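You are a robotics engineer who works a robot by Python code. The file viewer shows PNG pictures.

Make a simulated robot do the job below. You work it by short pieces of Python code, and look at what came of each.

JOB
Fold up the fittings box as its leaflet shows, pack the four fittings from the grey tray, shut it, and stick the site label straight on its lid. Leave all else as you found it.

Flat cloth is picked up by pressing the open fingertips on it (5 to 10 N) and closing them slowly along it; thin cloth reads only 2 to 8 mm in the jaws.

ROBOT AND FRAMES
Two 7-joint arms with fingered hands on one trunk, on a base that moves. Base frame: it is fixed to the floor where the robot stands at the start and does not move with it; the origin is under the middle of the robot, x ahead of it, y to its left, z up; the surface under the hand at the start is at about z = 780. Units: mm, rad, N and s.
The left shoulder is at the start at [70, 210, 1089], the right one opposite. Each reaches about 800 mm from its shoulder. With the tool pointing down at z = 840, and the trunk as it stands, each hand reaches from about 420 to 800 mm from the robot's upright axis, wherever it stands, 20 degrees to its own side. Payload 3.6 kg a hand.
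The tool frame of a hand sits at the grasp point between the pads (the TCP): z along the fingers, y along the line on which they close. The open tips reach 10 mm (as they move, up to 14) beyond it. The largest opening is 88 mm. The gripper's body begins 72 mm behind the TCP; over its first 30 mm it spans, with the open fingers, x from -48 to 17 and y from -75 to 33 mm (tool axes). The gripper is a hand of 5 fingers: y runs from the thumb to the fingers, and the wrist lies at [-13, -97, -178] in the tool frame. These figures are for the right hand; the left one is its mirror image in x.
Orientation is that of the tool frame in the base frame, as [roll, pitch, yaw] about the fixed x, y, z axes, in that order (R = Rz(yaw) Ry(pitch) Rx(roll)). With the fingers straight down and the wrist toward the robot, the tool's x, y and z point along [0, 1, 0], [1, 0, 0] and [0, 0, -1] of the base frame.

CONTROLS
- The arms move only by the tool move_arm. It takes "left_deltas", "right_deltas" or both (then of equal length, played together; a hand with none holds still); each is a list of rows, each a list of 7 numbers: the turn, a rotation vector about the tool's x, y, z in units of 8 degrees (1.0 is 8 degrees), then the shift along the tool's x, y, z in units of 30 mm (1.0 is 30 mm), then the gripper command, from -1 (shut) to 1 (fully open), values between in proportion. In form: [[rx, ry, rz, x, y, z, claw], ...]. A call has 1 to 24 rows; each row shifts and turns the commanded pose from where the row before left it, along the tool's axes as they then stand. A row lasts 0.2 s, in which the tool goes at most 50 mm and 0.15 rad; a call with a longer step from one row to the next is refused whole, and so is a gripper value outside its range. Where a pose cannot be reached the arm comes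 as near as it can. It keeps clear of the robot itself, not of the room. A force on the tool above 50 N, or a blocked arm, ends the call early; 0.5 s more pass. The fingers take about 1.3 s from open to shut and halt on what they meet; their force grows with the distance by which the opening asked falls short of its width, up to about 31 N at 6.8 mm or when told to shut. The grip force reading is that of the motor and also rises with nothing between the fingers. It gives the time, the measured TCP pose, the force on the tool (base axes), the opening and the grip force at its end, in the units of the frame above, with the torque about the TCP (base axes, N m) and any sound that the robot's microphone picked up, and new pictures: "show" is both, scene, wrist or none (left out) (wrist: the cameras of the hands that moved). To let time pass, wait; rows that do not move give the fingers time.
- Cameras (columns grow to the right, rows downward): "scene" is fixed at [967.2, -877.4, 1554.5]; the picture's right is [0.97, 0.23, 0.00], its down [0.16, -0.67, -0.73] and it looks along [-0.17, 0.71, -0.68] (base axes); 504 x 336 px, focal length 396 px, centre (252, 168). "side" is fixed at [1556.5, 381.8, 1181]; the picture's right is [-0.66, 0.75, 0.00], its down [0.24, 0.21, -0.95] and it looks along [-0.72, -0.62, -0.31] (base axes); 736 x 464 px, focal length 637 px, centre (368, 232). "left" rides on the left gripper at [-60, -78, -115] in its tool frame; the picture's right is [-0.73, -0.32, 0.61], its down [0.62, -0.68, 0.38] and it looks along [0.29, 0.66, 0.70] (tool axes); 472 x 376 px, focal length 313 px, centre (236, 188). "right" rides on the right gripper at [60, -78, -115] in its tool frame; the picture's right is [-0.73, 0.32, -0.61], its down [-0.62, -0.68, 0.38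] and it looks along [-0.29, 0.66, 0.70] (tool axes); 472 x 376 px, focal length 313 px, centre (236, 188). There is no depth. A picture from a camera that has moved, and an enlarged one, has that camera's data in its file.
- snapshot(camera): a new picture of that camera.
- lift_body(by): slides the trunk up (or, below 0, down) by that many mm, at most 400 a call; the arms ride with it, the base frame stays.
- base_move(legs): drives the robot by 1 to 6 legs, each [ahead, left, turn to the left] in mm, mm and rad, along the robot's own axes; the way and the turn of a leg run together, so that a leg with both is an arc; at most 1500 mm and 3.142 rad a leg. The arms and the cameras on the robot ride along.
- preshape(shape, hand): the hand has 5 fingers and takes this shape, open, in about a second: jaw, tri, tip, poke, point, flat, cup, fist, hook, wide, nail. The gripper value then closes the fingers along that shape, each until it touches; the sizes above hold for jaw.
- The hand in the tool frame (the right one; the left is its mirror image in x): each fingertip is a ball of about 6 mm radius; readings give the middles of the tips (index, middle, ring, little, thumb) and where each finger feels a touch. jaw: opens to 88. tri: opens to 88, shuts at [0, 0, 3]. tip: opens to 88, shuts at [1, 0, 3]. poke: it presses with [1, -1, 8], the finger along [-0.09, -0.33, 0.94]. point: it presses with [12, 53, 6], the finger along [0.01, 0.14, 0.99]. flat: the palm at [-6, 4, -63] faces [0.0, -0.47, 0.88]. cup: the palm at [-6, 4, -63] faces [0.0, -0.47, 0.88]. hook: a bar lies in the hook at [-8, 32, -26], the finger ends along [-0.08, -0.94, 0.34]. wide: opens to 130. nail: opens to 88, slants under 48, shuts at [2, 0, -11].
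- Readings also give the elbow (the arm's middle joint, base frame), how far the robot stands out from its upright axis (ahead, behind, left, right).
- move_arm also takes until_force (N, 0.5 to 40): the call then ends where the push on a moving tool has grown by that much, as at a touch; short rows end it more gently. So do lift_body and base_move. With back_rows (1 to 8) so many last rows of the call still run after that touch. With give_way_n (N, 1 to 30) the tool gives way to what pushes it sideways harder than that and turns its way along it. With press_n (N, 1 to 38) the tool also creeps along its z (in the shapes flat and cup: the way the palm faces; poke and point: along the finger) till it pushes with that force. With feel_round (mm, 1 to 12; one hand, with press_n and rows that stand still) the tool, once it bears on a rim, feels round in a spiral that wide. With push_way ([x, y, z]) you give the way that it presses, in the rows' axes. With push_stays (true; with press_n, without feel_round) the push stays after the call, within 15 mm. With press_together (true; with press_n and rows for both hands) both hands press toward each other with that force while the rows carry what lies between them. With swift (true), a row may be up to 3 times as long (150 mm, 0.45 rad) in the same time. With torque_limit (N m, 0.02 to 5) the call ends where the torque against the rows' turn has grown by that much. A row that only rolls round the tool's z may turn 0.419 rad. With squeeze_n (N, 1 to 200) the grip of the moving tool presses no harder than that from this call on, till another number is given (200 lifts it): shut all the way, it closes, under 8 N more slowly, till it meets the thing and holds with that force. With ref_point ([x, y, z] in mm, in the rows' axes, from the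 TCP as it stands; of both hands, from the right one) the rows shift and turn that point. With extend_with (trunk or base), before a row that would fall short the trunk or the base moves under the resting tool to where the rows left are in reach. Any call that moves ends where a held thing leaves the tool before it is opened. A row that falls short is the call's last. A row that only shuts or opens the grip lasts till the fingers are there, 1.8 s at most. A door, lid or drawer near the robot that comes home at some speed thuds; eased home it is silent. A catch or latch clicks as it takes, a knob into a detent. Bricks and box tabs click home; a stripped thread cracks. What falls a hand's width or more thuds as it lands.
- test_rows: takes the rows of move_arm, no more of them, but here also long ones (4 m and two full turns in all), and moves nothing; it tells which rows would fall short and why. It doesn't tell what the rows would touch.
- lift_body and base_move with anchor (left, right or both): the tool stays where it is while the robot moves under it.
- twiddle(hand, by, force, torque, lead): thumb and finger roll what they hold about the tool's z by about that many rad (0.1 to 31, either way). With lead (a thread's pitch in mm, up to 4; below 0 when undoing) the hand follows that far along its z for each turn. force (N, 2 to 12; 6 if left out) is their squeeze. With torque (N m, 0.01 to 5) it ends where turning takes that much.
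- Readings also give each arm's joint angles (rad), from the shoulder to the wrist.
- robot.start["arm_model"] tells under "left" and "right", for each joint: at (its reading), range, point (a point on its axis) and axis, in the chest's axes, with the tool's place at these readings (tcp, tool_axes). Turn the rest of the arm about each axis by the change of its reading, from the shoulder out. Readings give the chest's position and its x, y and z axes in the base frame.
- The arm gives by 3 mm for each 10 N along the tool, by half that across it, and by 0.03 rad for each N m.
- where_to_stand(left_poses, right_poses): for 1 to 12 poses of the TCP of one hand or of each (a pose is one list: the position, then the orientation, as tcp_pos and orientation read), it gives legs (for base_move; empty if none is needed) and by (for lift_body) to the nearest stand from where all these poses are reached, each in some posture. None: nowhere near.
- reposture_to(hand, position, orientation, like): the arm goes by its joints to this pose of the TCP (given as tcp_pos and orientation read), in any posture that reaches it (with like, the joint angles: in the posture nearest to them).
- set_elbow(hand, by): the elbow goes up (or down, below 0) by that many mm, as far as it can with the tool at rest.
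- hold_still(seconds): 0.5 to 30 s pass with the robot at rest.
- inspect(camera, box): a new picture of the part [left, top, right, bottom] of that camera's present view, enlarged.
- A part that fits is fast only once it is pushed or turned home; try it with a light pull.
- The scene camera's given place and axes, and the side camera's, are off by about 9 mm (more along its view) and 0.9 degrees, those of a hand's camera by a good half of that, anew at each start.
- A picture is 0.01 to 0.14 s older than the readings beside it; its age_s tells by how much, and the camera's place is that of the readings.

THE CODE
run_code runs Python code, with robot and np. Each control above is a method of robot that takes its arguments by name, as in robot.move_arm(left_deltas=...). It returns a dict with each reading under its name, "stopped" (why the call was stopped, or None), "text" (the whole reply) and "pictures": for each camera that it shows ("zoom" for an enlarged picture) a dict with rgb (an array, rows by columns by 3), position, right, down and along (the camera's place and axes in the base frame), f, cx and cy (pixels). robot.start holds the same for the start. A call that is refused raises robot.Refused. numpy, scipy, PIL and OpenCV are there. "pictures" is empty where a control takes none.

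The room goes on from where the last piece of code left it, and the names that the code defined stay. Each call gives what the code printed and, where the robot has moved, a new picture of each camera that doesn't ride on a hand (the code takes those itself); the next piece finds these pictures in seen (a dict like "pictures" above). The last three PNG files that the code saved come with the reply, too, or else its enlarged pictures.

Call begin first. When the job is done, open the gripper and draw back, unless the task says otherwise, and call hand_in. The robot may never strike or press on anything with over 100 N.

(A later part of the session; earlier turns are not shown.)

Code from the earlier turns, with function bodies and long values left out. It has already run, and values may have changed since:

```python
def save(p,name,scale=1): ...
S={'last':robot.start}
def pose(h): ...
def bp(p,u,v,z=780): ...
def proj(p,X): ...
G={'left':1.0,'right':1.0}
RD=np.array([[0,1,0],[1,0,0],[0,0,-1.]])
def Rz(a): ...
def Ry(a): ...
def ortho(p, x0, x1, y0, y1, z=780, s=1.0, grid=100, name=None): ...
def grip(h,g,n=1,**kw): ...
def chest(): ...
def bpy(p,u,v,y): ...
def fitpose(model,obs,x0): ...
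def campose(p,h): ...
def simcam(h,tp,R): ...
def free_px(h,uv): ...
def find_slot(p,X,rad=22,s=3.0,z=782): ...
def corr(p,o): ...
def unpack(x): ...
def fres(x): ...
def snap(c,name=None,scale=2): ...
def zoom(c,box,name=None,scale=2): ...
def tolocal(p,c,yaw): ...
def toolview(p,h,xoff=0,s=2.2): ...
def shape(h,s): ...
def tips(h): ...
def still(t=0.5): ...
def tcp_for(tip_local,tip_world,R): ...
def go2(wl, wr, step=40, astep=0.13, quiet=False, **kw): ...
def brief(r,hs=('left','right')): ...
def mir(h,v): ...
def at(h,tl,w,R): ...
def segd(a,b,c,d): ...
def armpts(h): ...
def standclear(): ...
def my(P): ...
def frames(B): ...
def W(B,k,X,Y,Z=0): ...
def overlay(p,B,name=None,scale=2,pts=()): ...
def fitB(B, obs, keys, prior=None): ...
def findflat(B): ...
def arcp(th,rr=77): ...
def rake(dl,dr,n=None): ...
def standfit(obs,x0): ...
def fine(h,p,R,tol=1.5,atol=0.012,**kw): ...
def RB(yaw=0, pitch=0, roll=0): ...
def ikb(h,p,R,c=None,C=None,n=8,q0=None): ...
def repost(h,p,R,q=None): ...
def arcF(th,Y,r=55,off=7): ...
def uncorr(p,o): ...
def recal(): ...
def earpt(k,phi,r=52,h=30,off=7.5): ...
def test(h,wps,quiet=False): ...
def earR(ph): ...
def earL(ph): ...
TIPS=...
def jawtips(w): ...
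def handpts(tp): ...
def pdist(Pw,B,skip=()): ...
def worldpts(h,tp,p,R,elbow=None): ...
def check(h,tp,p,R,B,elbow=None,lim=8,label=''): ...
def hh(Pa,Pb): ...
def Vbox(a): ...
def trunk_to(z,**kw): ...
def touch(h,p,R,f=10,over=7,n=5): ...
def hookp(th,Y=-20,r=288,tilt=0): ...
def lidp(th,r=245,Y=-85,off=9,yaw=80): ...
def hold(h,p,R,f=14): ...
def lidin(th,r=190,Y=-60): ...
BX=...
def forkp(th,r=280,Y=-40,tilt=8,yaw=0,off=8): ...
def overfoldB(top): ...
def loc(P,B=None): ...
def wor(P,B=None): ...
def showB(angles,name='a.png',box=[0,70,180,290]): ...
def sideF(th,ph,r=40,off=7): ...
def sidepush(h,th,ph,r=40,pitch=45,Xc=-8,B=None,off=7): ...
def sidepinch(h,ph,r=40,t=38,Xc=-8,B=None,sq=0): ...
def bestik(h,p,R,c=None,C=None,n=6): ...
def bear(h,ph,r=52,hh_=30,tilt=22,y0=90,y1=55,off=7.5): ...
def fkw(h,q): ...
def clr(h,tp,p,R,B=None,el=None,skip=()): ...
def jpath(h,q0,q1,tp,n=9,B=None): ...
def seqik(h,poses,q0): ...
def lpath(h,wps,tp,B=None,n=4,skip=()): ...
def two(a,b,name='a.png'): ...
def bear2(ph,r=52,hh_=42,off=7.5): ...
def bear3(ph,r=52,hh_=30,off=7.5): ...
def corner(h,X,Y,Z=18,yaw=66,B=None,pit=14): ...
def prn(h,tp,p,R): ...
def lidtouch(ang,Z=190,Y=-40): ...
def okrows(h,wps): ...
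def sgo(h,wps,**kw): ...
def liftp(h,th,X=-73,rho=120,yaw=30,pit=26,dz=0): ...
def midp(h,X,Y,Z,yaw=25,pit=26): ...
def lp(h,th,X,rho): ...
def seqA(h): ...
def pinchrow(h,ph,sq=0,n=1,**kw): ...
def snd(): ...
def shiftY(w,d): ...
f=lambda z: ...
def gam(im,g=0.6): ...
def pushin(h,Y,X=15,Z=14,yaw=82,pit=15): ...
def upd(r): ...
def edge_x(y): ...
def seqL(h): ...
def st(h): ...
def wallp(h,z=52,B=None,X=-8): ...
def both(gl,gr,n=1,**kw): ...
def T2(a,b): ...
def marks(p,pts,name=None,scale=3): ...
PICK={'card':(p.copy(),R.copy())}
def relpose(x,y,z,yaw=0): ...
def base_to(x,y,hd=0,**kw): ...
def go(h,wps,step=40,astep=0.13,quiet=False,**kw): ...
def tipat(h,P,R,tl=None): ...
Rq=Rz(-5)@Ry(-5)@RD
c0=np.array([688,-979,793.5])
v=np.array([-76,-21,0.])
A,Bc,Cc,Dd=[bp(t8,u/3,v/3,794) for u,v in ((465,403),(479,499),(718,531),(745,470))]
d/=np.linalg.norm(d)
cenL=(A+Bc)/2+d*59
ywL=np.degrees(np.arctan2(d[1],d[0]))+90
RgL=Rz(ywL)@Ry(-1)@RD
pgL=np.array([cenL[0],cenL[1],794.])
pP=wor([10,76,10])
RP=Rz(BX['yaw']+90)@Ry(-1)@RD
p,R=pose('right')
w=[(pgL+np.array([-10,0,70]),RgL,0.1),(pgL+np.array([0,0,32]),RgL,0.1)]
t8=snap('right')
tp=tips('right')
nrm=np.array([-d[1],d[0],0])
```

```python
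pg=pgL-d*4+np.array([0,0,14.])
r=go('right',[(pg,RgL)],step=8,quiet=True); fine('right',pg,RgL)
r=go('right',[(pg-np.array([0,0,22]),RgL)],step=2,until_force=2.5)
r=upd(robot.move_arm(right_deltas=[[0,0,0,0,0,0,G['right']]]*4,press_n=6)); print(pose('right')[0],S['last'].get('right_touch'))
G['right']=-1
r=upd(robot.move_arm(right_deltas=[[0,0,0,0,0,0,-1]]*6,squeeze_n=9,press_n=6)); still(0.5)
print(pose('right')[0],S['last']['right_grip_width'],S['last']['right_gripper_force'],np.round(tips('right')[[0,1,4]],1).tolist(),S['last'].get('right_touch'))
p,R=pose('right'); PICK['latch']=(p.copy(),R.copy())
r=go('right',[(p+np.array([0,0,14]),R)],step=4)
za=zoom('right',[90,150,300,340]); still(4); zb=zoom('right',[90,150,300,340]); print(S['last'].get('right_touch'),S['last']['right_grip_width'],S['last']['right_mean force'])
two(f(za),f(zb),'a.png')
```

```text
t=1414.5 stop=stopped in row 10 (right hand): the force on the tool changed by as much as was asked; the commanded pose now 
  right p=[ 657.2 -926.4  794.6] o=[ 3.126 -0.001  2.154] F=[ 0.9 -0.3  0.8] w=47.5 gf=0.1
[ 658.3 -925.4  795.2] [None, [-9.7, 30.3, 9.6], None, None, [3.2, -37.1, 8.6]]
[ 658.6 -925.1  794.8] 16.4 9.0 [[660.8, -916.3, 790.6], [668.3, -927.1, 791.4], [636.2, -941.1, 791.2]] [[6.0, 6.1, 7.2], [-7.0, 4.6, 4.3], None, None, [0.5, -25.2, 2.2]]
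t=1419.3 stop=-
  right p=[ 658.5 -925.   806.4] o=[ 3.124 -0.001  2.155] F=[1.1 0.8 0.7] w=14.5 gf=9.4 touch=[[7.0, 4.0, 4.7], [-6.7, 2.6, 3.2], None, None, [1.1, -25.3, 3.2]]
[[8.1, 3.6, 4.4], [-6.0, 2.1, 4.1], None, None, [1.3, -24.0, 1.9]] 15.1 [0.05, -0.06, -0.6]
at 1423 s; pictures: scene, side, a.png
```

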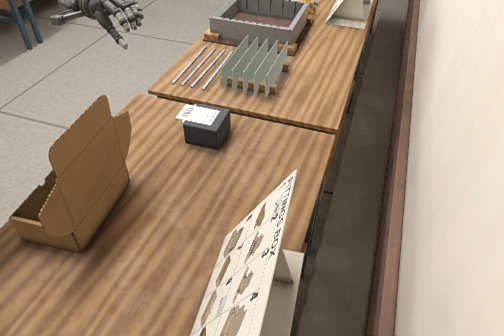

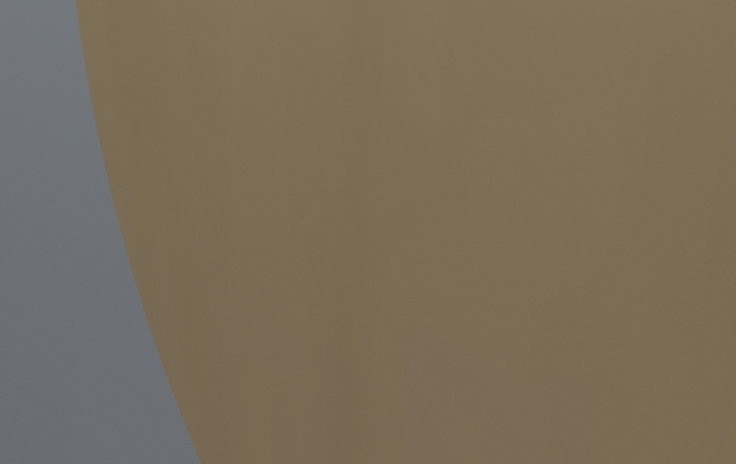

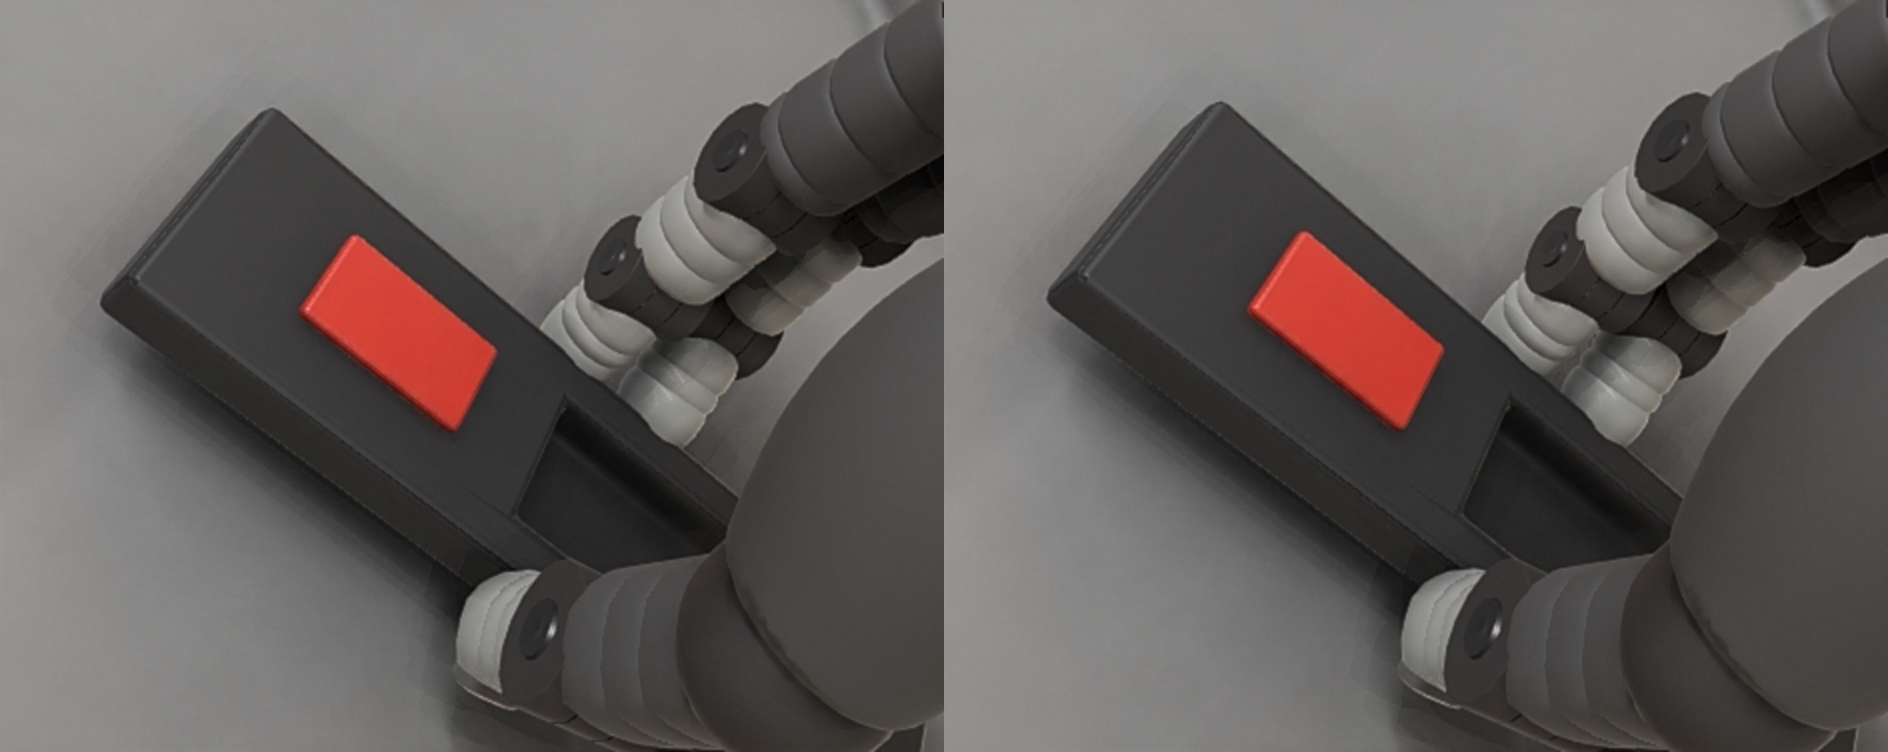

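```python
import inspect as _i
r=robot.hold_still(seconds=0.5); upd(r) if 'upd' in globals() else None
print(r['text'])
print(BX)
```

```text
t: 1423.8
left_tcp_pos: [554.3, -196.0, 1214.9]
left_orientation: [2.185, 0.0, 1.04]
left_force: [0.7, -0.7, 0.0]
left_mean force: [0.3, -0.13, -0.14]
left_moment: [-0.01, -0.01, 0.0]
left_grip_width: 42.6
left_gripper_force: 0.1
left_shape: jaw
left_fingertips: [[-5.4, 27.9, 3.7], [10.3, 29.2, 2.8], [23.4, 28.4, 0.1], [35.7, 29.8, -10.7], [-0.1, -29.5, 3.6]]
left_joint angles: [1.257, 2.337, -1.391, 2.409, 0.787, 0.354, 0.869]
left_elbow: [99.0, -38.1, 1291.9]
right_tcp_pos: [658.8, -924.6, 806.3]
right_orientation: [3.124, -0.001, 2.155]
right_force: [-0.3, 0.6, -0.5]
right_mean force: [0.39, -0.06, -0.55]
right_moment: [0.01, -0.04, 0.0]
right_grip_width: 15.1
right_gripper_force: 8.7
right_shape: tri
right_fingertips: [[8.3, 7.0, 4.4], [-6.2, 6.8, 3.1], [-21.0, -4.2, -54.8], [-31.3, -4.6, -58.9], [0.5, -27.7, 2.7]]
right_touch: [[7.9, 3.5, 4.0], [-6.1, 3.5, 4.0], -, -, [1.5, -24.3, 2.7]]
right_joint angles: [1.075, 0.84, -1.562, 0.998, 2.119, -0.607, -1.023]
right_elbow: [322.6, -964.3, 1118.9]
trunk travel left (down, up): [-763.0, 177.0]
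robot x, y, heading: [133.6, -501.0, -0.179]
stands out: [642.0, 267.0, 525.0, 486.0]
chest position: [133.6, -503.3, 1226.8]
chest axes: [[0.9845, -0.1755, -0.0016], [0.1755, 0.9845, -0.0001], [0.0016, -0.0001, 1.0]]
{'x': 391.6, 'y': -319.0, 'z': 781.5, 'yaw': -0.8, 'pitch': 0, 'roll': 0, 'F': 87.5, 'eFR': 89, 'eFL': 88, 'B': 86.7, 'lid': 0, 'eBR': 89, 'eBL': 88, 'SL': 88, 'sL': 92, 'IL': 90, 'SR': 88, 'sR': 92, 'IR': 90}
at 1424 s; pictures: scene, side
```

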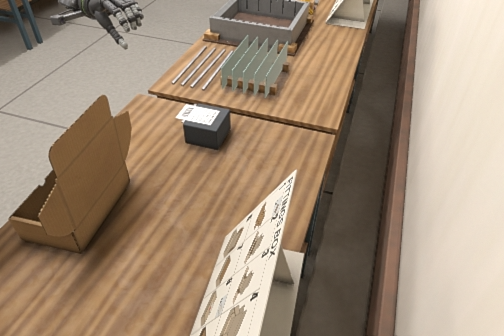

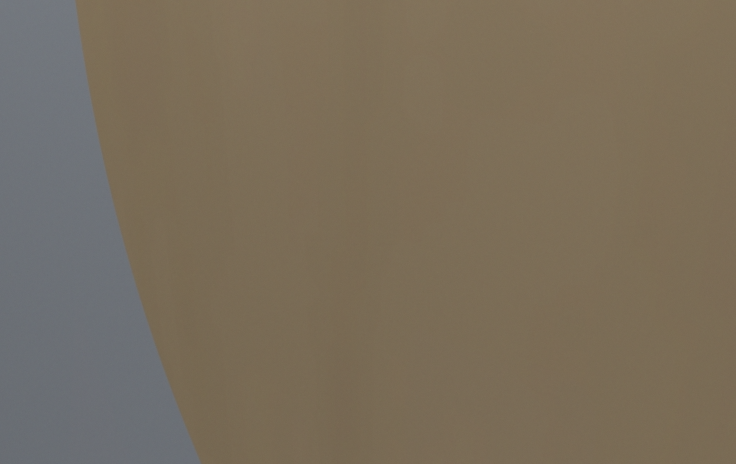

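```python
p=snap('right','r.png')
print(pose('right'))
print(G)
```

```text
(array([ 658.8, -924.6,  806.3]), array([[-0.552,  0.834,  0.014],
       [ 0.834,  0.551,  0.011],
       [ 0.001,  0.018, -1.   ]]))
{'left': 0.0, 'right': -1.0}
at 1424 s; pictures: r.png
```

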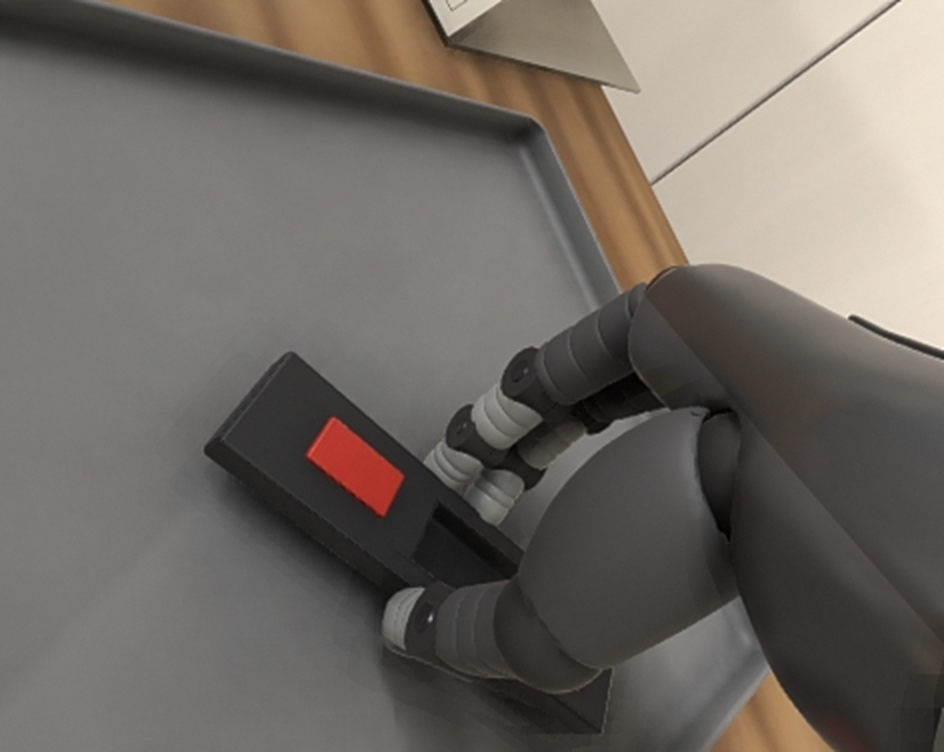

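```python
p0,R0=pose('right')
RgL=R0.copy()
Rm=Rz(60)@Ry(-1)@RD
RP=Rz(BX['yaw']+90)@Ry(-1)@RD
for tgt,R in [((400,-680,815),Rm),((450,-700,815),Rm),((420,-620,815),Rm),((420,-620,815),RP),((400,-560,815),RP)]:
    print(tgt,okrows('right',[(np.array([655,-915,818.]),R0),(np.array(tgt,float),R)]))
print(RgL, Rz(33.6)@Ry(-1)@RD)
```

```text
(400, -680, 815) (True, 'every row is in reach\nright fingertips at the last pose, as now bent (base frame): [[395.0, -672.0, 809.0], [407.0, -679.0, 809.0], [414.0, -697.0, 868.0], [422.0, -702.0, 872.0], [383.0, -705.0, 810.0]]')
(450, -700, 815) (True, 'every row is in reach\nright fingertips at the last pose, as now bent (base frame): [[445.0, -691.0, 810.0], [457.0, -698.0, 810.0], [464.0, -716.0, 868.0], [472.0, -722.0, 872.0], [433.0, -725.0, 810.0]]')
(420, -620, 815) (True, 'every row is in reach\nright fingertips at the last pose, as now bent (base frame): [[415.0, -612.0, 810.0], [427.0, -619.0, 810.0], [434.0, -637.0, 868.0], [442.0, -642.0, 872.0], [403.0, -645.0, 810.0]]')
(420, -620, 815) (True, 'every row is in reach\nright fingertips at the last pose, as now bent (base frame): [[410.0, -615.0, 810.0], [424.0, -615.0, 810.0], [439.0, -627.0, 868.0], [449.0, -628.0, 873.0], [417.0, -650.0, 810.0]]')
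(400, -560, 815) (True, 'every row is in reach\nright fingertips at the last pose, as now bent (base frame): [[390.0, -555.0, 810.0], [404.0, -555.0, 810.0], [419.0, -567.0, 869.0], [429.0, -568.0, 873.0], [396.0, -590.0, 810.0]]')
[[-0.552  0.834  0.014]
 [ 0.834  0.551  0.011]
 [ 0.001  0.018 -1.   ]] [[-0.553  0.833  0.015]
 [ 0.833  0.553  0.01 ]
 [ 0.     0.017 -1.   ]]
at 1424 s; pictures: scene, side
```

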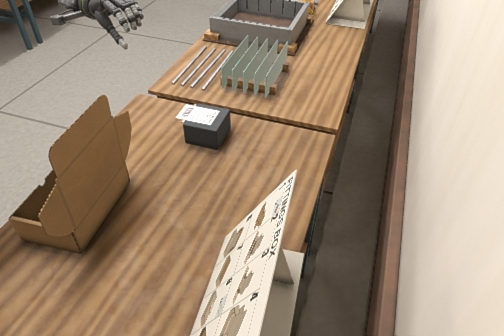

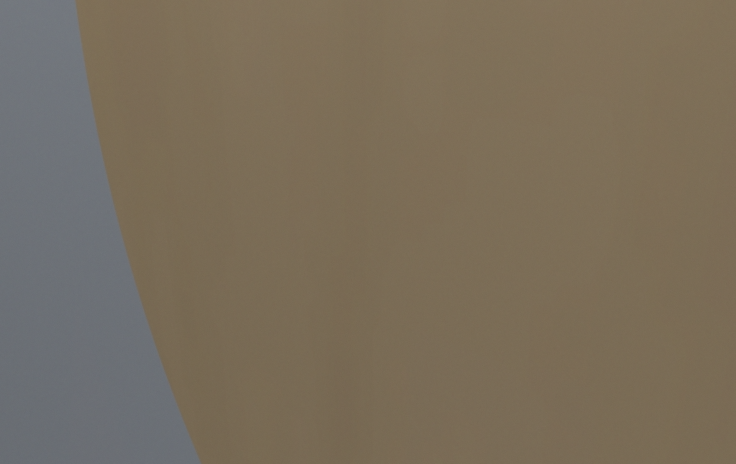

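```python
r=sgo('right',[(np.array([650,-910,818.]),RgL)],step=5,astep=0.05)
r=sgo('right',[(np.array([430,-680,818.]),Rm)],step=12,astep=0.05)
print(S['last']['right_fingertips'],S['last'].get('right_touch'))
p=snap('right','r.png')
```

```text
t=1425.3 stop=-
  right p=[ 647.7 -910.3  817.3] o=[ 3.124 -0.001  2.155] F=[ 0. -1. -1.] w=15.6 gf=8.9 touch=[[8.1, 3.8, 3.9], [-7.0, 3.4, 3.6], None, None, [1.0, -24.2, 2.8]]
t=1432.1 stop=-
  right p=[ 432.2 -681.4  816.5] o=[3.119 0.    2.618] F=[ 0.6 -0.3 -0.5] w=15.3 gf=9.3 touch=[[8.3, 3.7, 4.4], [-7.0, 4.6, 4.2], None, None, [1.3, -24.8, 3.7]]
[[9.2, 7.5, 3.6], [-6.5, 7.1, 4.4], [-21.0, -4.2, -54.8], [-31.3, -4.6, -58.9], [1.3, -27.6, 2.9]] [[8.3, 3.7, 4.4], [-7.0, 4.6, 4.2], None, None, [1.3, -24.8, 3.7]]
at 1432 s; pictures: scene, side, r.png
```

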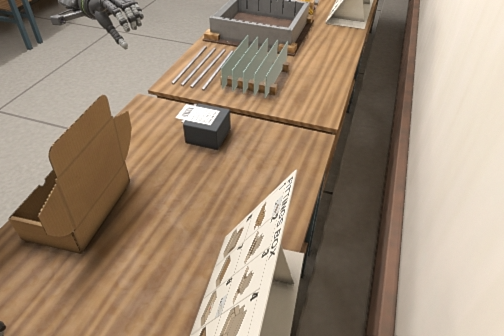

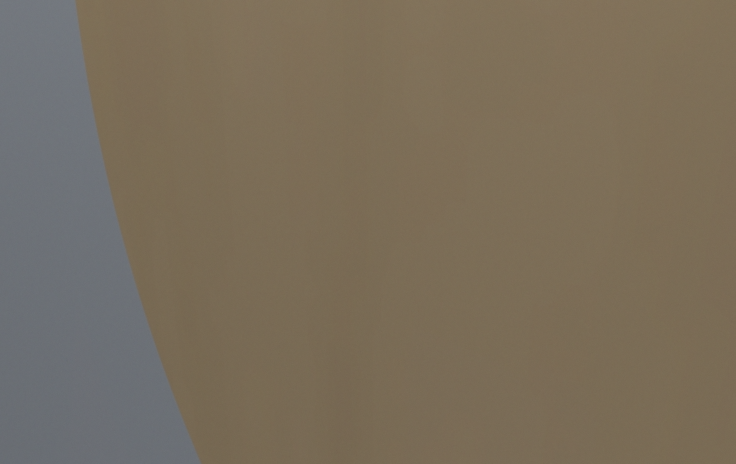

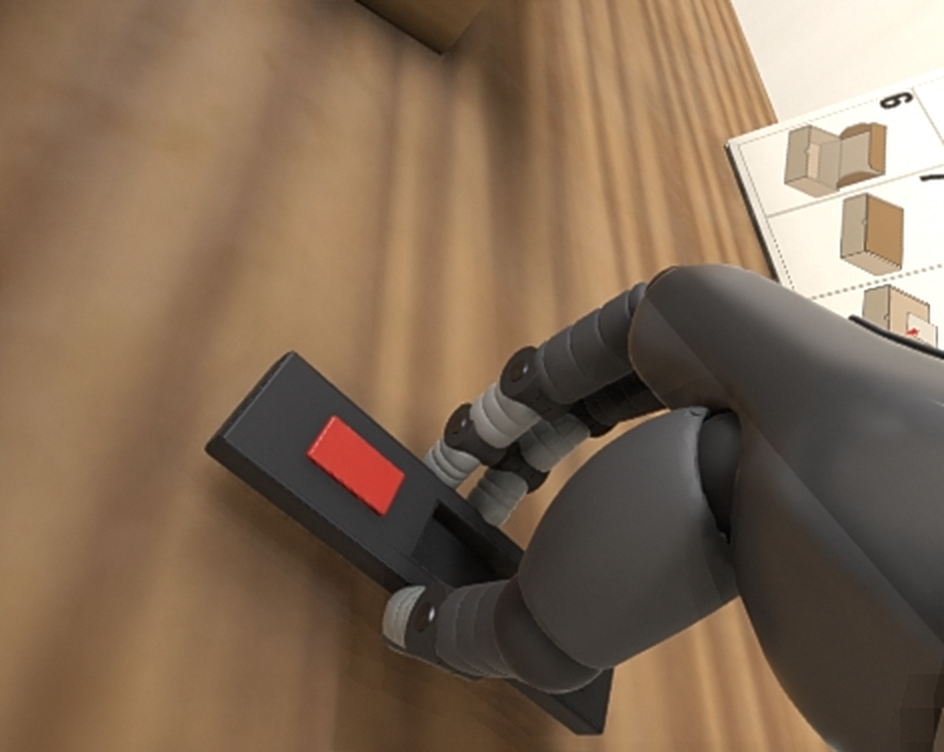

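```python
r=base_to(-100,-350,0,anchor='right')
print(S['last']['text'][:1500])
p=snap('right','r.png')
```

```text
base stopped in leg 2: the held thing left the tool; the commanded pose is now the measured one [-97.5, -355.9, 0.009]
Traceback (most recent call last):
  File "code213", line 1, in <module>
    r=base_to(-100,-350,0,anchor='right')
  File "code199", line 4, in base_to
    if S['last'].get('stopped'): raise Exception('base stopped: '+str(S['last']['stopped']))
                                 ^^^^^^^^^^^^^^^^^^^^^^^^^^^^^^^^^^^^^^^^^^^^^^^^^^^^^^^^^^^
Exception: base stopped: stopped in leg 2: the held thing left the tool; the commanded pose is now the measured one
at 1441 s; pictures: scene, side
```

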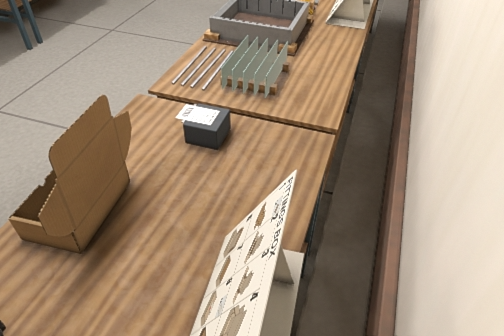

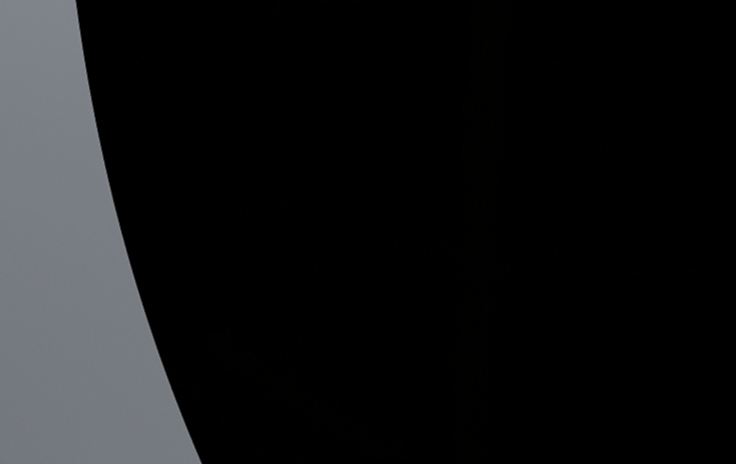

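```python
print(S['last']['text'][:1800])
p=snap('right','r.png')
```

```text
t: 1441.1
left_tcp_pos: [260.8, 25.4, 1213.9]
left_orientation: [2.185, -0.001, 1.224]
left_force: [-0.3, 0.6, 0.3]
left_moment: [0.01, 0.0, 0.01]
left_grip_width: 42.6
left_gripper_force: 0.1
left_shape: jaw
left_fingertips: [[-5.4, 27.9, 3.7], [10.3, 29.2, 2.8], [23.4, 28.4, 0.1], [35.7, 29.8, -10.7], [-0.1, -29.5, 3.6]]
left_joint angles: [1.257, 2.337, -1.389, 2.407, 0.787, 0.353, 0.871]
left_elbow: [-211.2, 97.6, 1288.7]
right_tcp_pos: [433.0, -677.1, 816.4]
right_orientation: [3.121, 0.003, 2.628]
right_force: [0.2, 0.2, 0.7]
right_moment: [-0.05, -0.03, 0.04]
right_grip_width: 0.0
right_gripper_force: 9.1
right_shape: tri
right_fingertips: [[7.3, 2.4, 2.3], [-7.5, -0.6, 3.7], [-20.6, -6.1, -49.5], [-30.4, -7.1, -54.6], [0.2, -2.4, 2.4]]
right_joint angles: [1.073, 1.002, -1.588, 1.211, 2.211, -0.719, -1.302]
right_elbow: [139.9, -806.5, 1135.3]
trunk travel left (down, up): [-762.0, 178.0]
robot x, y, heading: [-97.5, -355.9, 0.009]
stands out: [585.0, 267.0, 524.0, 517.0]
chest position: [-98.7, -352.3, 1227.1]
chest axes: [[1.0, 0.0067, -0.0013], [-0.0067, 1.0, -0.0001], [0.0013, 0.0001, 1.0]]
stopped in leg 2: the held thing left the tool; the commanded pose is now the measured one
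at 1441 s; pictures: r.png
```

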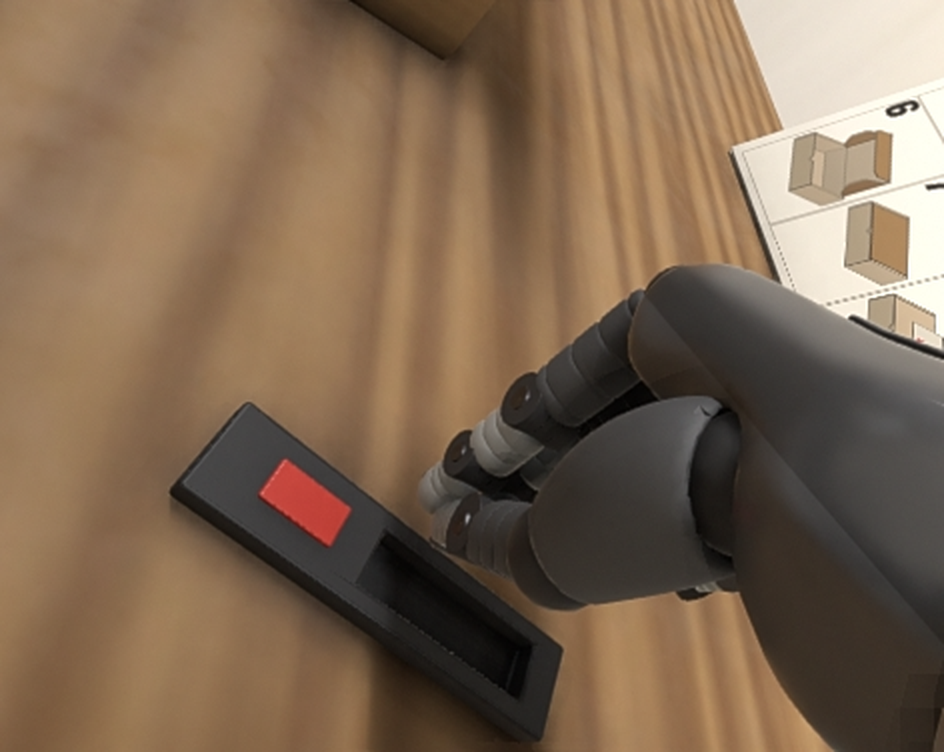

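```python
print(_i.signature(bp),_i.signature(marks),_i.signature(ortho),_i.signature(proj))
cs=[(247,402),(170,489),(541,738),(562,647)]
Q=np.array([bp(p,u/2,v/2,789.3) for u,v in cs]); print(Q.round(1))
cL=Q.mean(0); ax=(Q[2]+Q[3]-Q[0]-Q[1]); ax/=np.linalg.norm(ax); print(cL,np.degrees(np.arctan2(ax[1],ax[0])), np.linalg.norm(Q[0]-Q[1]),np.linalg.norm(Q[1]-Q[2]))
```

```text
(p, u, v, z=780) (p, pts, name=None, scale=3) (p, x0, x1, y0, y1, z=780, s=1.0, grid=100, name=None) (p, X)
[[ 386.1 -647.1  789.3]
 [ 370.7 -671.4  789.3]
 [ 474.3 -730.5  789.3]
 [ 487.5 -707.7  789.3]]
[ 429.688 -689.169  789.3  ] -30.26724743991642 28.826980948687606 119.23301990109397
at 1441 s; pictures: none, as the robot has not moved
```

```python
grip('right',0.05,3,squeeze_n=5)
R1=Rz(59.7)@Ry(-1)@RD
pg=np.array([429.7,-689.2,803.])
sgo('right',[(pg+[0,0,10],R1),(pg,R1)],step=8)
fine('right',pg,R1)
print(tips('right'))
p=snap('right','r.png')
```

```text
t=1443.8 stop=-
  right p=[ 430.2 -689.6  802.1] o=[ 3.121 -0.001  2.616] F=[-0.4 -0.7  0.6] w=45.0 gf=0.0
[[ 438.987 -661.69   799.894]
 [ 450.751 -667.914  798.991]
 [ 445.187 -706.905  848.135]
 [ 452.899 -710.362  854.046]
 [ 415.247 -715.97   797.575]]
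at 1444 s; pictures: scene, side, r.png
```

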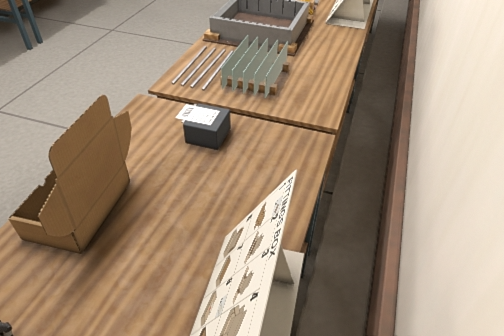

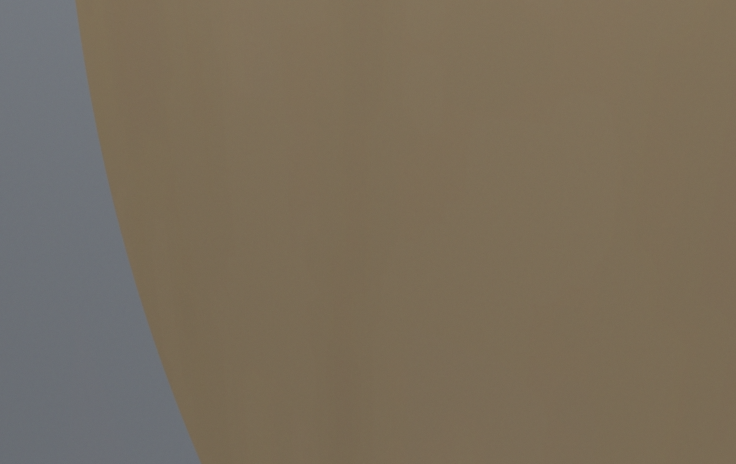

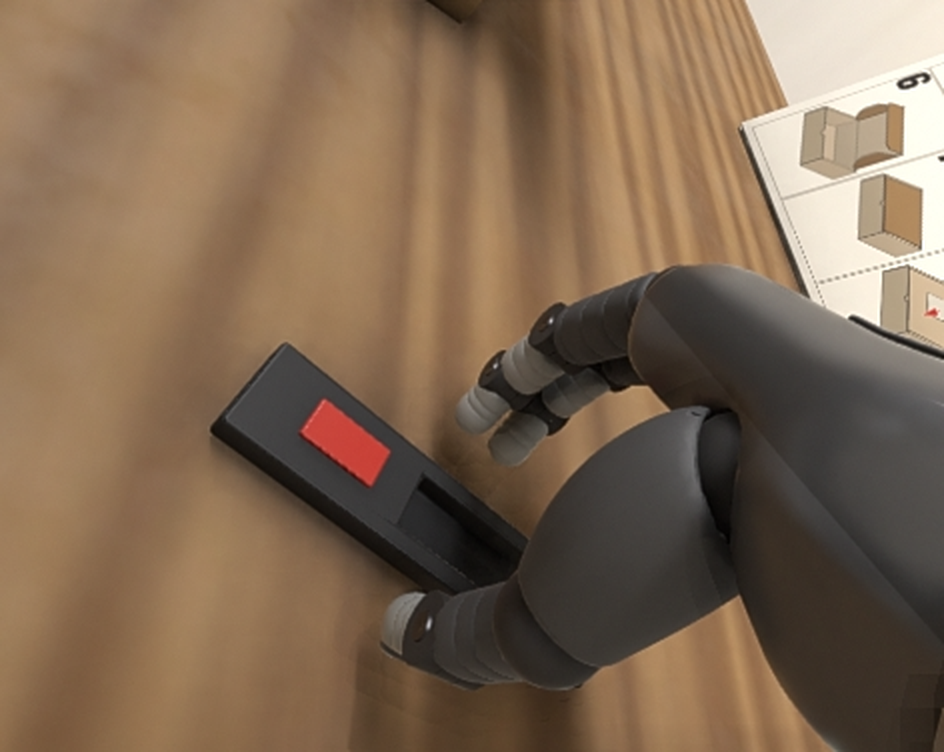

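```python
grip('right',-0.12,2)
r=go('right',[(np.array([429.7,-689.2,785.]),R1)],step=2,until_force=2.5)
print(tips('right'))
r=grip('right',-0.12,3,press_n=5)
print(brief if False else '', S['last']['right_tcp_pos'],S['last']['right_force'])
r=grip('right',-1,6,press_n=6,squeeze_n=6)
print(S['last']['text'][600:1400])
print(tips('right'))
```

```text
t=1447.2 stop=stopped in row 9 (right hand): the force on the tool changed by as much as was asked; the commanded pose now l
  right p=[ 429.1 -688.1  790.8] o=[ 3.123 -0.001  2.606] F=[-0.5 -0.1  1.4] w=39.3 gf=0.0
[[ 436.325 -662.792  788.279]
 [ 447.771 -670.741  787.947]
 [ 443.312 -705.193  836.248]
 [ 451.391 -711.188  843.321]
 [ 416.031 -710.314  789.12 ]]
 [428.9, -687.7, 790.3] [0.0, 0.1, 6.3]
.39, -1.95, 5.99]
right_moment: [-0.12, 0.06, -0.01]
right_grip_width: 20.8
right_gripper_force: 6.0
right_shape: tri
right_fingertips: [[7.1, 13.5, 3.1], [-8.4, 13.1, 2.2], [-20.9, -5.2, -53.3], [-31.3, -6.1, -58.5], [-0.2, -23.6, 2.5]]
right_touch: [[7.4, 9.1, 3.6], [-6.1, 9.2, 2.9], -, -, [0.4, -21.8, 6.4]]
right_joint angles: [0.995, 0.97, -1.541, 1.122, 2.243, -0.717, -1.375]
right_elbow: [137.1, -799.3, 1119.3]
right joints allow a turn about the tool's z of: [0.349, -0.698]
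trunk travel left (down, up): [-762.0, 178.0]
robot x, y, heading: [-97.5, -355.9, 0.009]
stands out: [580.0, 267.0, 525.0, 515.0]
chest position: [-98.9, -353.1, 1226.9]
chest axes: [[1.0, 0.0067, -0.0004], [-0.0067, 1.0, -0.0002], [0.0004, 0.0002, 1.0]]
[[ 428.659 -674.823  785.718]
 [ 441.803 -683.05   786.596]
 [ 442.889 -705.935  841.792]
 [ 451.355 -712.063  846.966]
 [ 416.108 -710.495  785.732]]
at 1451 s; pictures: scene, side
```

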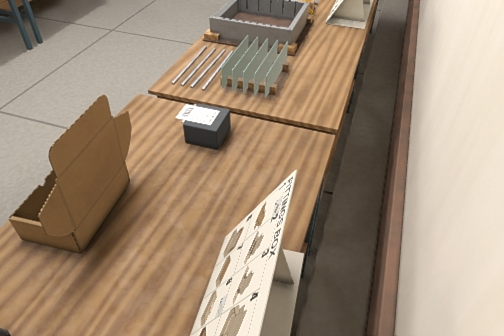

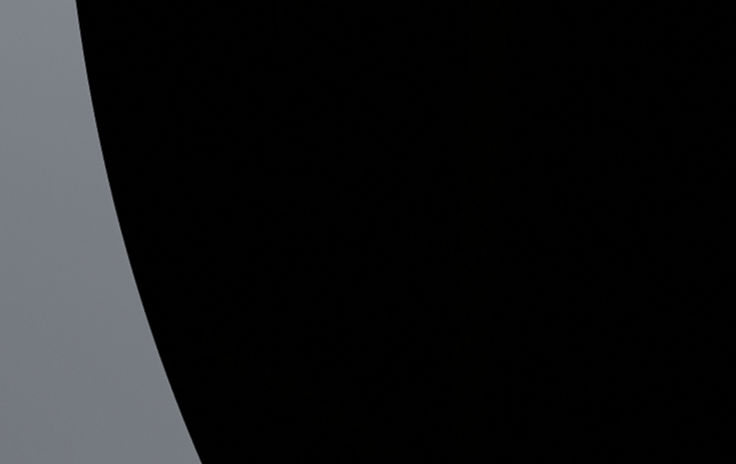

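```python
r=grip('right',-1,5,press_n=8,squeeze_n=11)
print(S['last']['right_fingertips'],S['last'].get('right_touch'),S['last']['right_tcp_pos'])
p1,_=pose('right')
r=go('right',[(np.array([p1[0],p1[1],801.]),R1)],step=3)
p=snap('right','r.png')
r=upd(robot.hold_still(seconds=2)); print(r['right_mean force'],r['right_fingertips'],r.get('right_touch'))
p2=snap('right','r2.png')
```

```text
[[7.1, 13.5, 3.1], [-7.3, 13.4, 2.5], [-21.7, -4.0, -55.0], [-31.1, -5.3, -59.7], [-1.0, -23.1, 3.0]] [[6.5, 9.0, 2.4], [-6.8, 9.0, 3.0], None, None, [1.2, -22.6, 5.7]] [427.7, -690.1, 788.4]
t=1453.7 stop=-
  right p=[ 429.6 -688.3  799. ] o=[ 3.125 -0.002  2.617] F=[ 0.1  0.5 -0.7] w=20.8 gf=10.7 touch=[[7.2, 10.2, 2.8], [-7.0, 10.1, 3.4], None, None, [0.8, -17.8, 3.4]]
[-0.01, -0.06, -0.54] [[7.1, 13.5, 3.1], [-7.3, 13.4, 2.5], [-21.7, -4.0, -55.0], [-31.1, -5.3, -59.7], [0.0, -22.0, 2.2]] [[7.4, 9.8, 3.8], [-6.6, 10.1, 2.6], None, None, [0.2, -17.8, 2.5]]
at 1456 s; pictures: scene, side, r.png, r2.png
```

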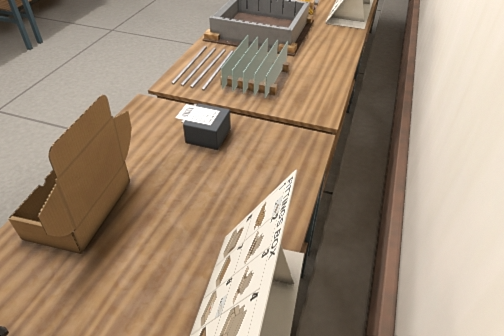

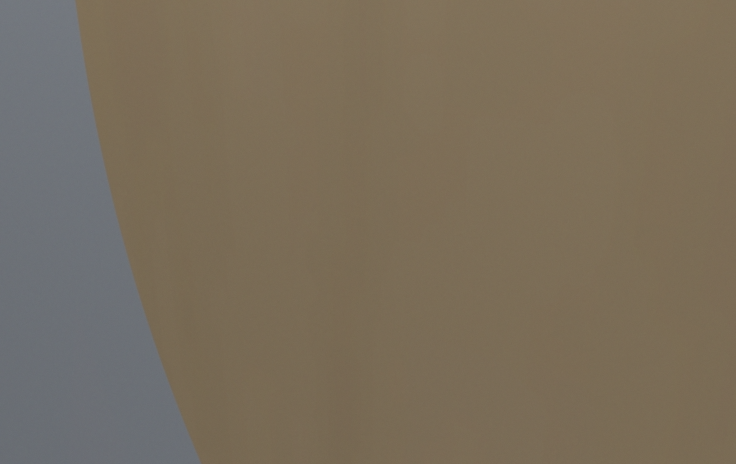

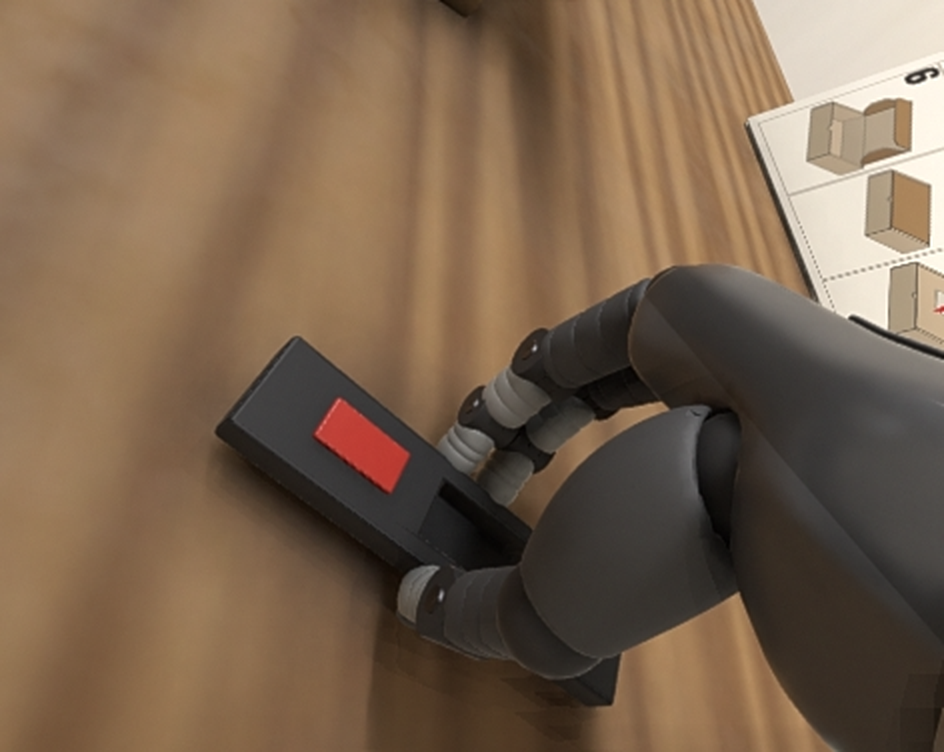

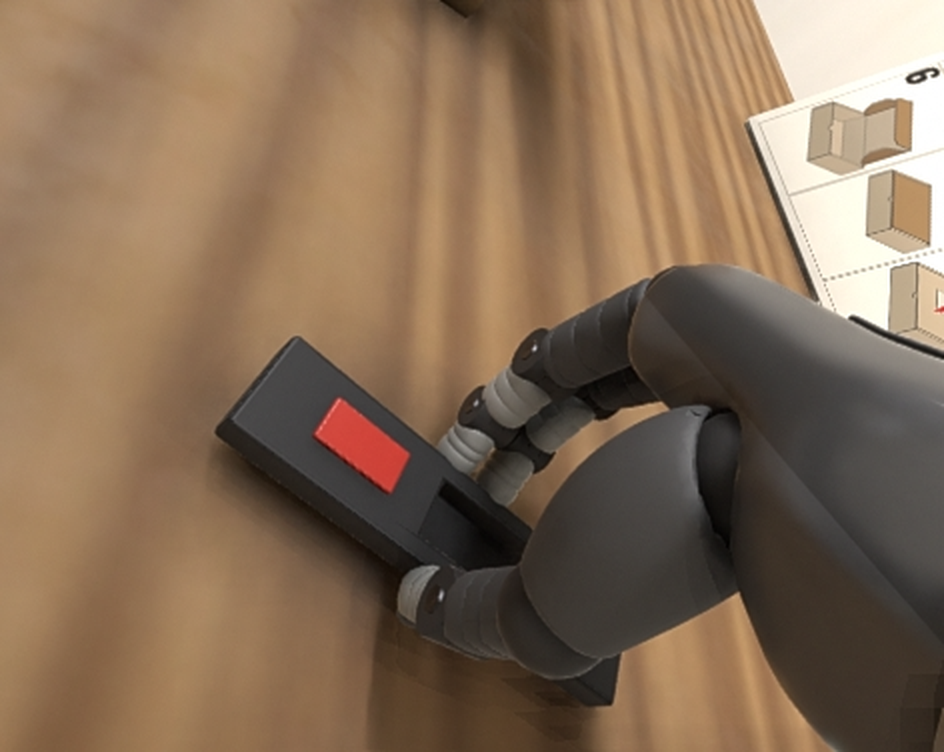

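```python
print({k:(v if not hasattr(v,'shape') else v.shape) for k,v in TIPS.items()} if isinstance(TIPS,dict) else TIPS)
tp=np.array(S['last']['right_fingertips'])
RP=Rz(BX['yaw']+90)@Ry(-1)@RD
for Y in (70,74,78,82):
    print(Y,clr('right',tp,wor([5,Y,11]),RP,BX))
wps=[(np.array([397,-497,802.]),RP),(wor([5,-178,103]),RP),(wor([5,74,103]),RP),(wor([5,74,12]),RP)]
print(okrows('right',wps))
try: print(lpath('right',wps,tp,BX))
except Exception as e: print(e)
```

```text
{'jaw': [[5, 50, 2], [-9, 50, 3], [-23, 50, 0], [-36, 48, -16], [0, -50, 1]], 'jawshut': [[5, 6, 3], [-9, 6, 3], [-23, 6, 0], [-36, 20, -10], [0, -7, 3]], 'point': [[11.6, 53.2, 0.2], [-7.8, -6.2, -47.9], [-20.4, -8.2, -52.8], [-31, -8.8, -55.9], [14.5, 25.8, -23.5]], 'poke': [[2.3, -0.6, 1.6], [-8.2, -2.7, -39.7], [-21.9, -5.5, -46], [-30.5, -6.8, -51.2], [4.8, -2.2, -33.8]], 'flat': [[9.2, 81.7, -20.6], [-9, 88.9, -16.2], [-27, 82.3, -19.4], [-46.1, 64.6, -30.1], [33.9, 48.3, -40.4]], 'hook': [[7, 27.2, -13.4], [-9, 31.3, -7.9], [-23.2, 25.6, -12.7], [-38.5, 17.2, -25.2], [41.8, 41, -35.8]], 'wide': [[5, 71, -12], [-9, 72, -11], [-23, 70, -13], [-38, 60, -26], [0, -71, -12]], 'nail': [[-0.3, 28.9, -11.3], [-6.9, -3.2, -40.5], [-21.6, -5.6, -46.8], [-31.7, -7.3, -52.4], [0.9, -31.6, -11.4]]}
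70 ('base', 1, 4, 3)
74 ('IL', 0, 11, 3)
78 ('IL', -4, 11, 3)
82 ('IL', -8, 11, 3)
(True, 'every row is in reach\nright fingertips at the last pose, as now bent (base frame): [[390.0, -232.0, 794.0], [404.0, -233.0, 794.0], [418.0, -251.0, 851.0], [427.0, -252.0, 855.0], [396.0, -267.0, 793.0]]')
[('SR', 8, 11, 10), ('SR', 7, 11, 33), ('SR', 18, 4, 95), ('IL', 0, 11, 4)]
None
at 1456 s; pictures: scene, side
```

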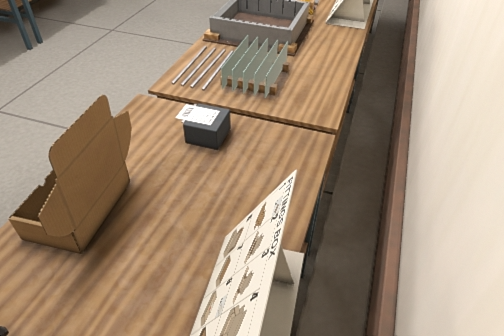

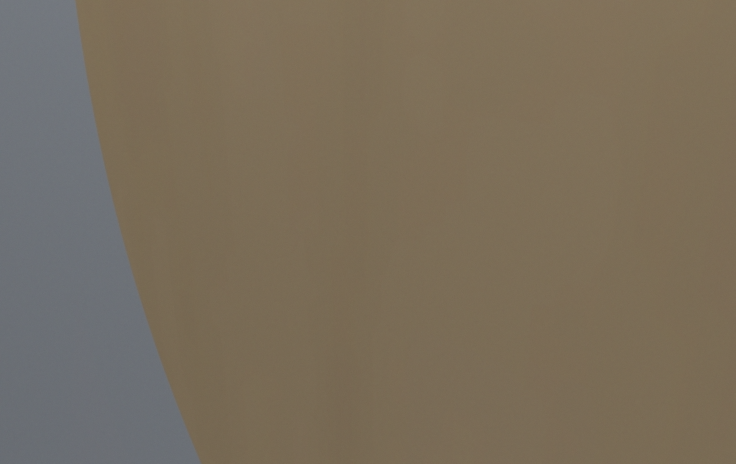

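```python
RP2=Rz(BX['yaw']+90)@Ry(-8)@RD
print(clr('right',tp,wor([5,78,13]),RP2,BX))
wps=[(np.array([397,-505,803.]),RP)]
r=sgo('right',wps,step=10,astep=0.04)
print(S['last']['right_fingertips'],S['last'].get('right_touch'))
p=snap('right','r.png')
```

```text
('IL', -1, 11, 2)
t=1460.0 stop=-
  right p=[ 396.3 -505.6  803.3] o=[3.115 0.    3.126] F=[-0.3  0.5  0. ] w=20.8 gf=10.7 touch=[[7.4, 9.4, 2.7], [-6.9, 9.7, 2.5], None, None, [0.0, -17.7, 2.4]]
[[7.1, 13.5, 3.1], [-7.3, 13.4, 2.5], [-21.7, -4.0, -55.0], [-31.1, -5.3, -59.7], [0.0, -22.0, 2.2]] [[7.4, 9.4, 2.7], [-6.9, 9.7, 2.5], None, None, [0.0, -17.7, 2.4]]
at 1460 s; pictures: scene, side, r.png
```

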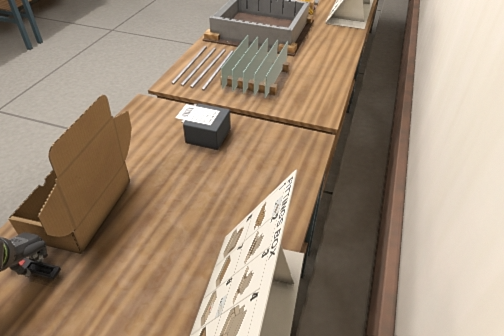

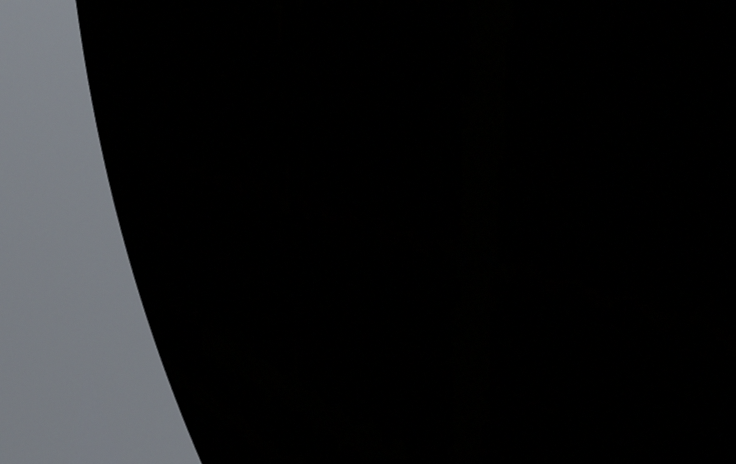

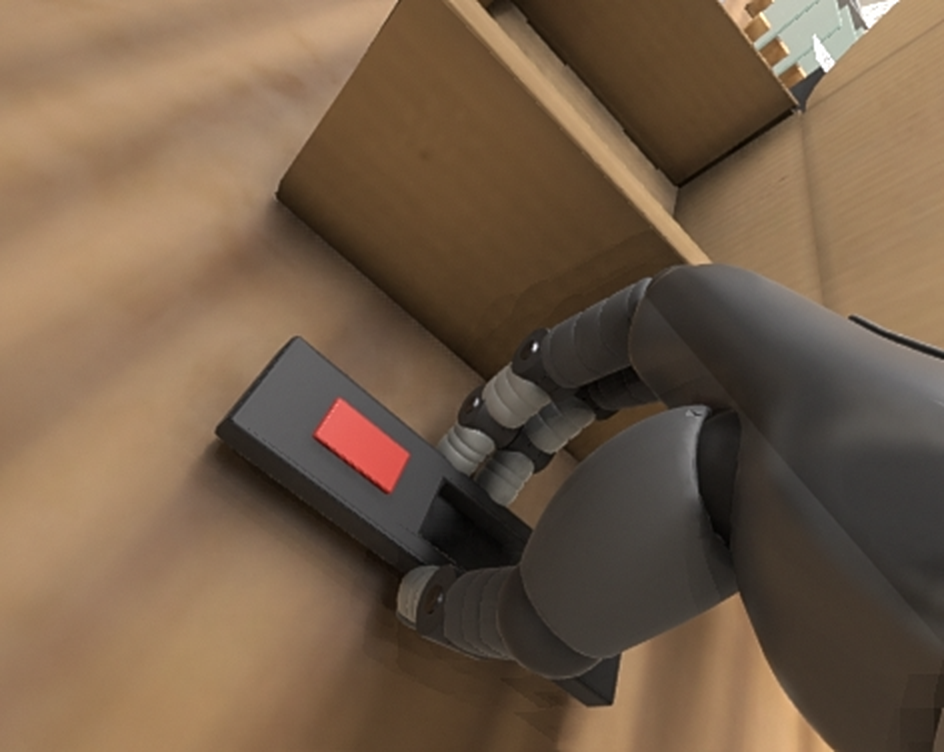

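```python
RP2=Rz(BX['yaw']+90)@Ry(-7)@RD
r=sgo('right',[(wor([5,-180,101]),RP),(wor([5,-60,103]),RP),(wor([5,72,92]),RP2),(wor([5,74,55]),RP2)],step=12,astep=0.04)
print(S['last']['right_fingertips'],S['last'].get('right_touch'))
p=snap('right','r.png')
```

```text
t=1468.6 stop=-
  right p=[ 398.3 -245.5  838.3] o=[3.026 0.007 3.132] F=[ 0.4  0.8 -0.3] w=19.1 gf=10.9 touch=[[6.9, 9.4, 3.3], [-6.7, 10.4, 3.4], None, None, [-1.2, -18.3, 3.7]]
[[7.1, 13.5, 3.1], [-7.3, 13.4, 2.5], [-21.7, -4.0, -55.0], [-31.1, -5.3, -59.7], [-1.0, -21.7, 2.9]] [[6.9, 9.4, 3.3], [-6.7, 10.4, 3.4], None, None, [-1.2, -18.3, 3.7]]
at 1469 s; pictures: scene, side, r.png
```

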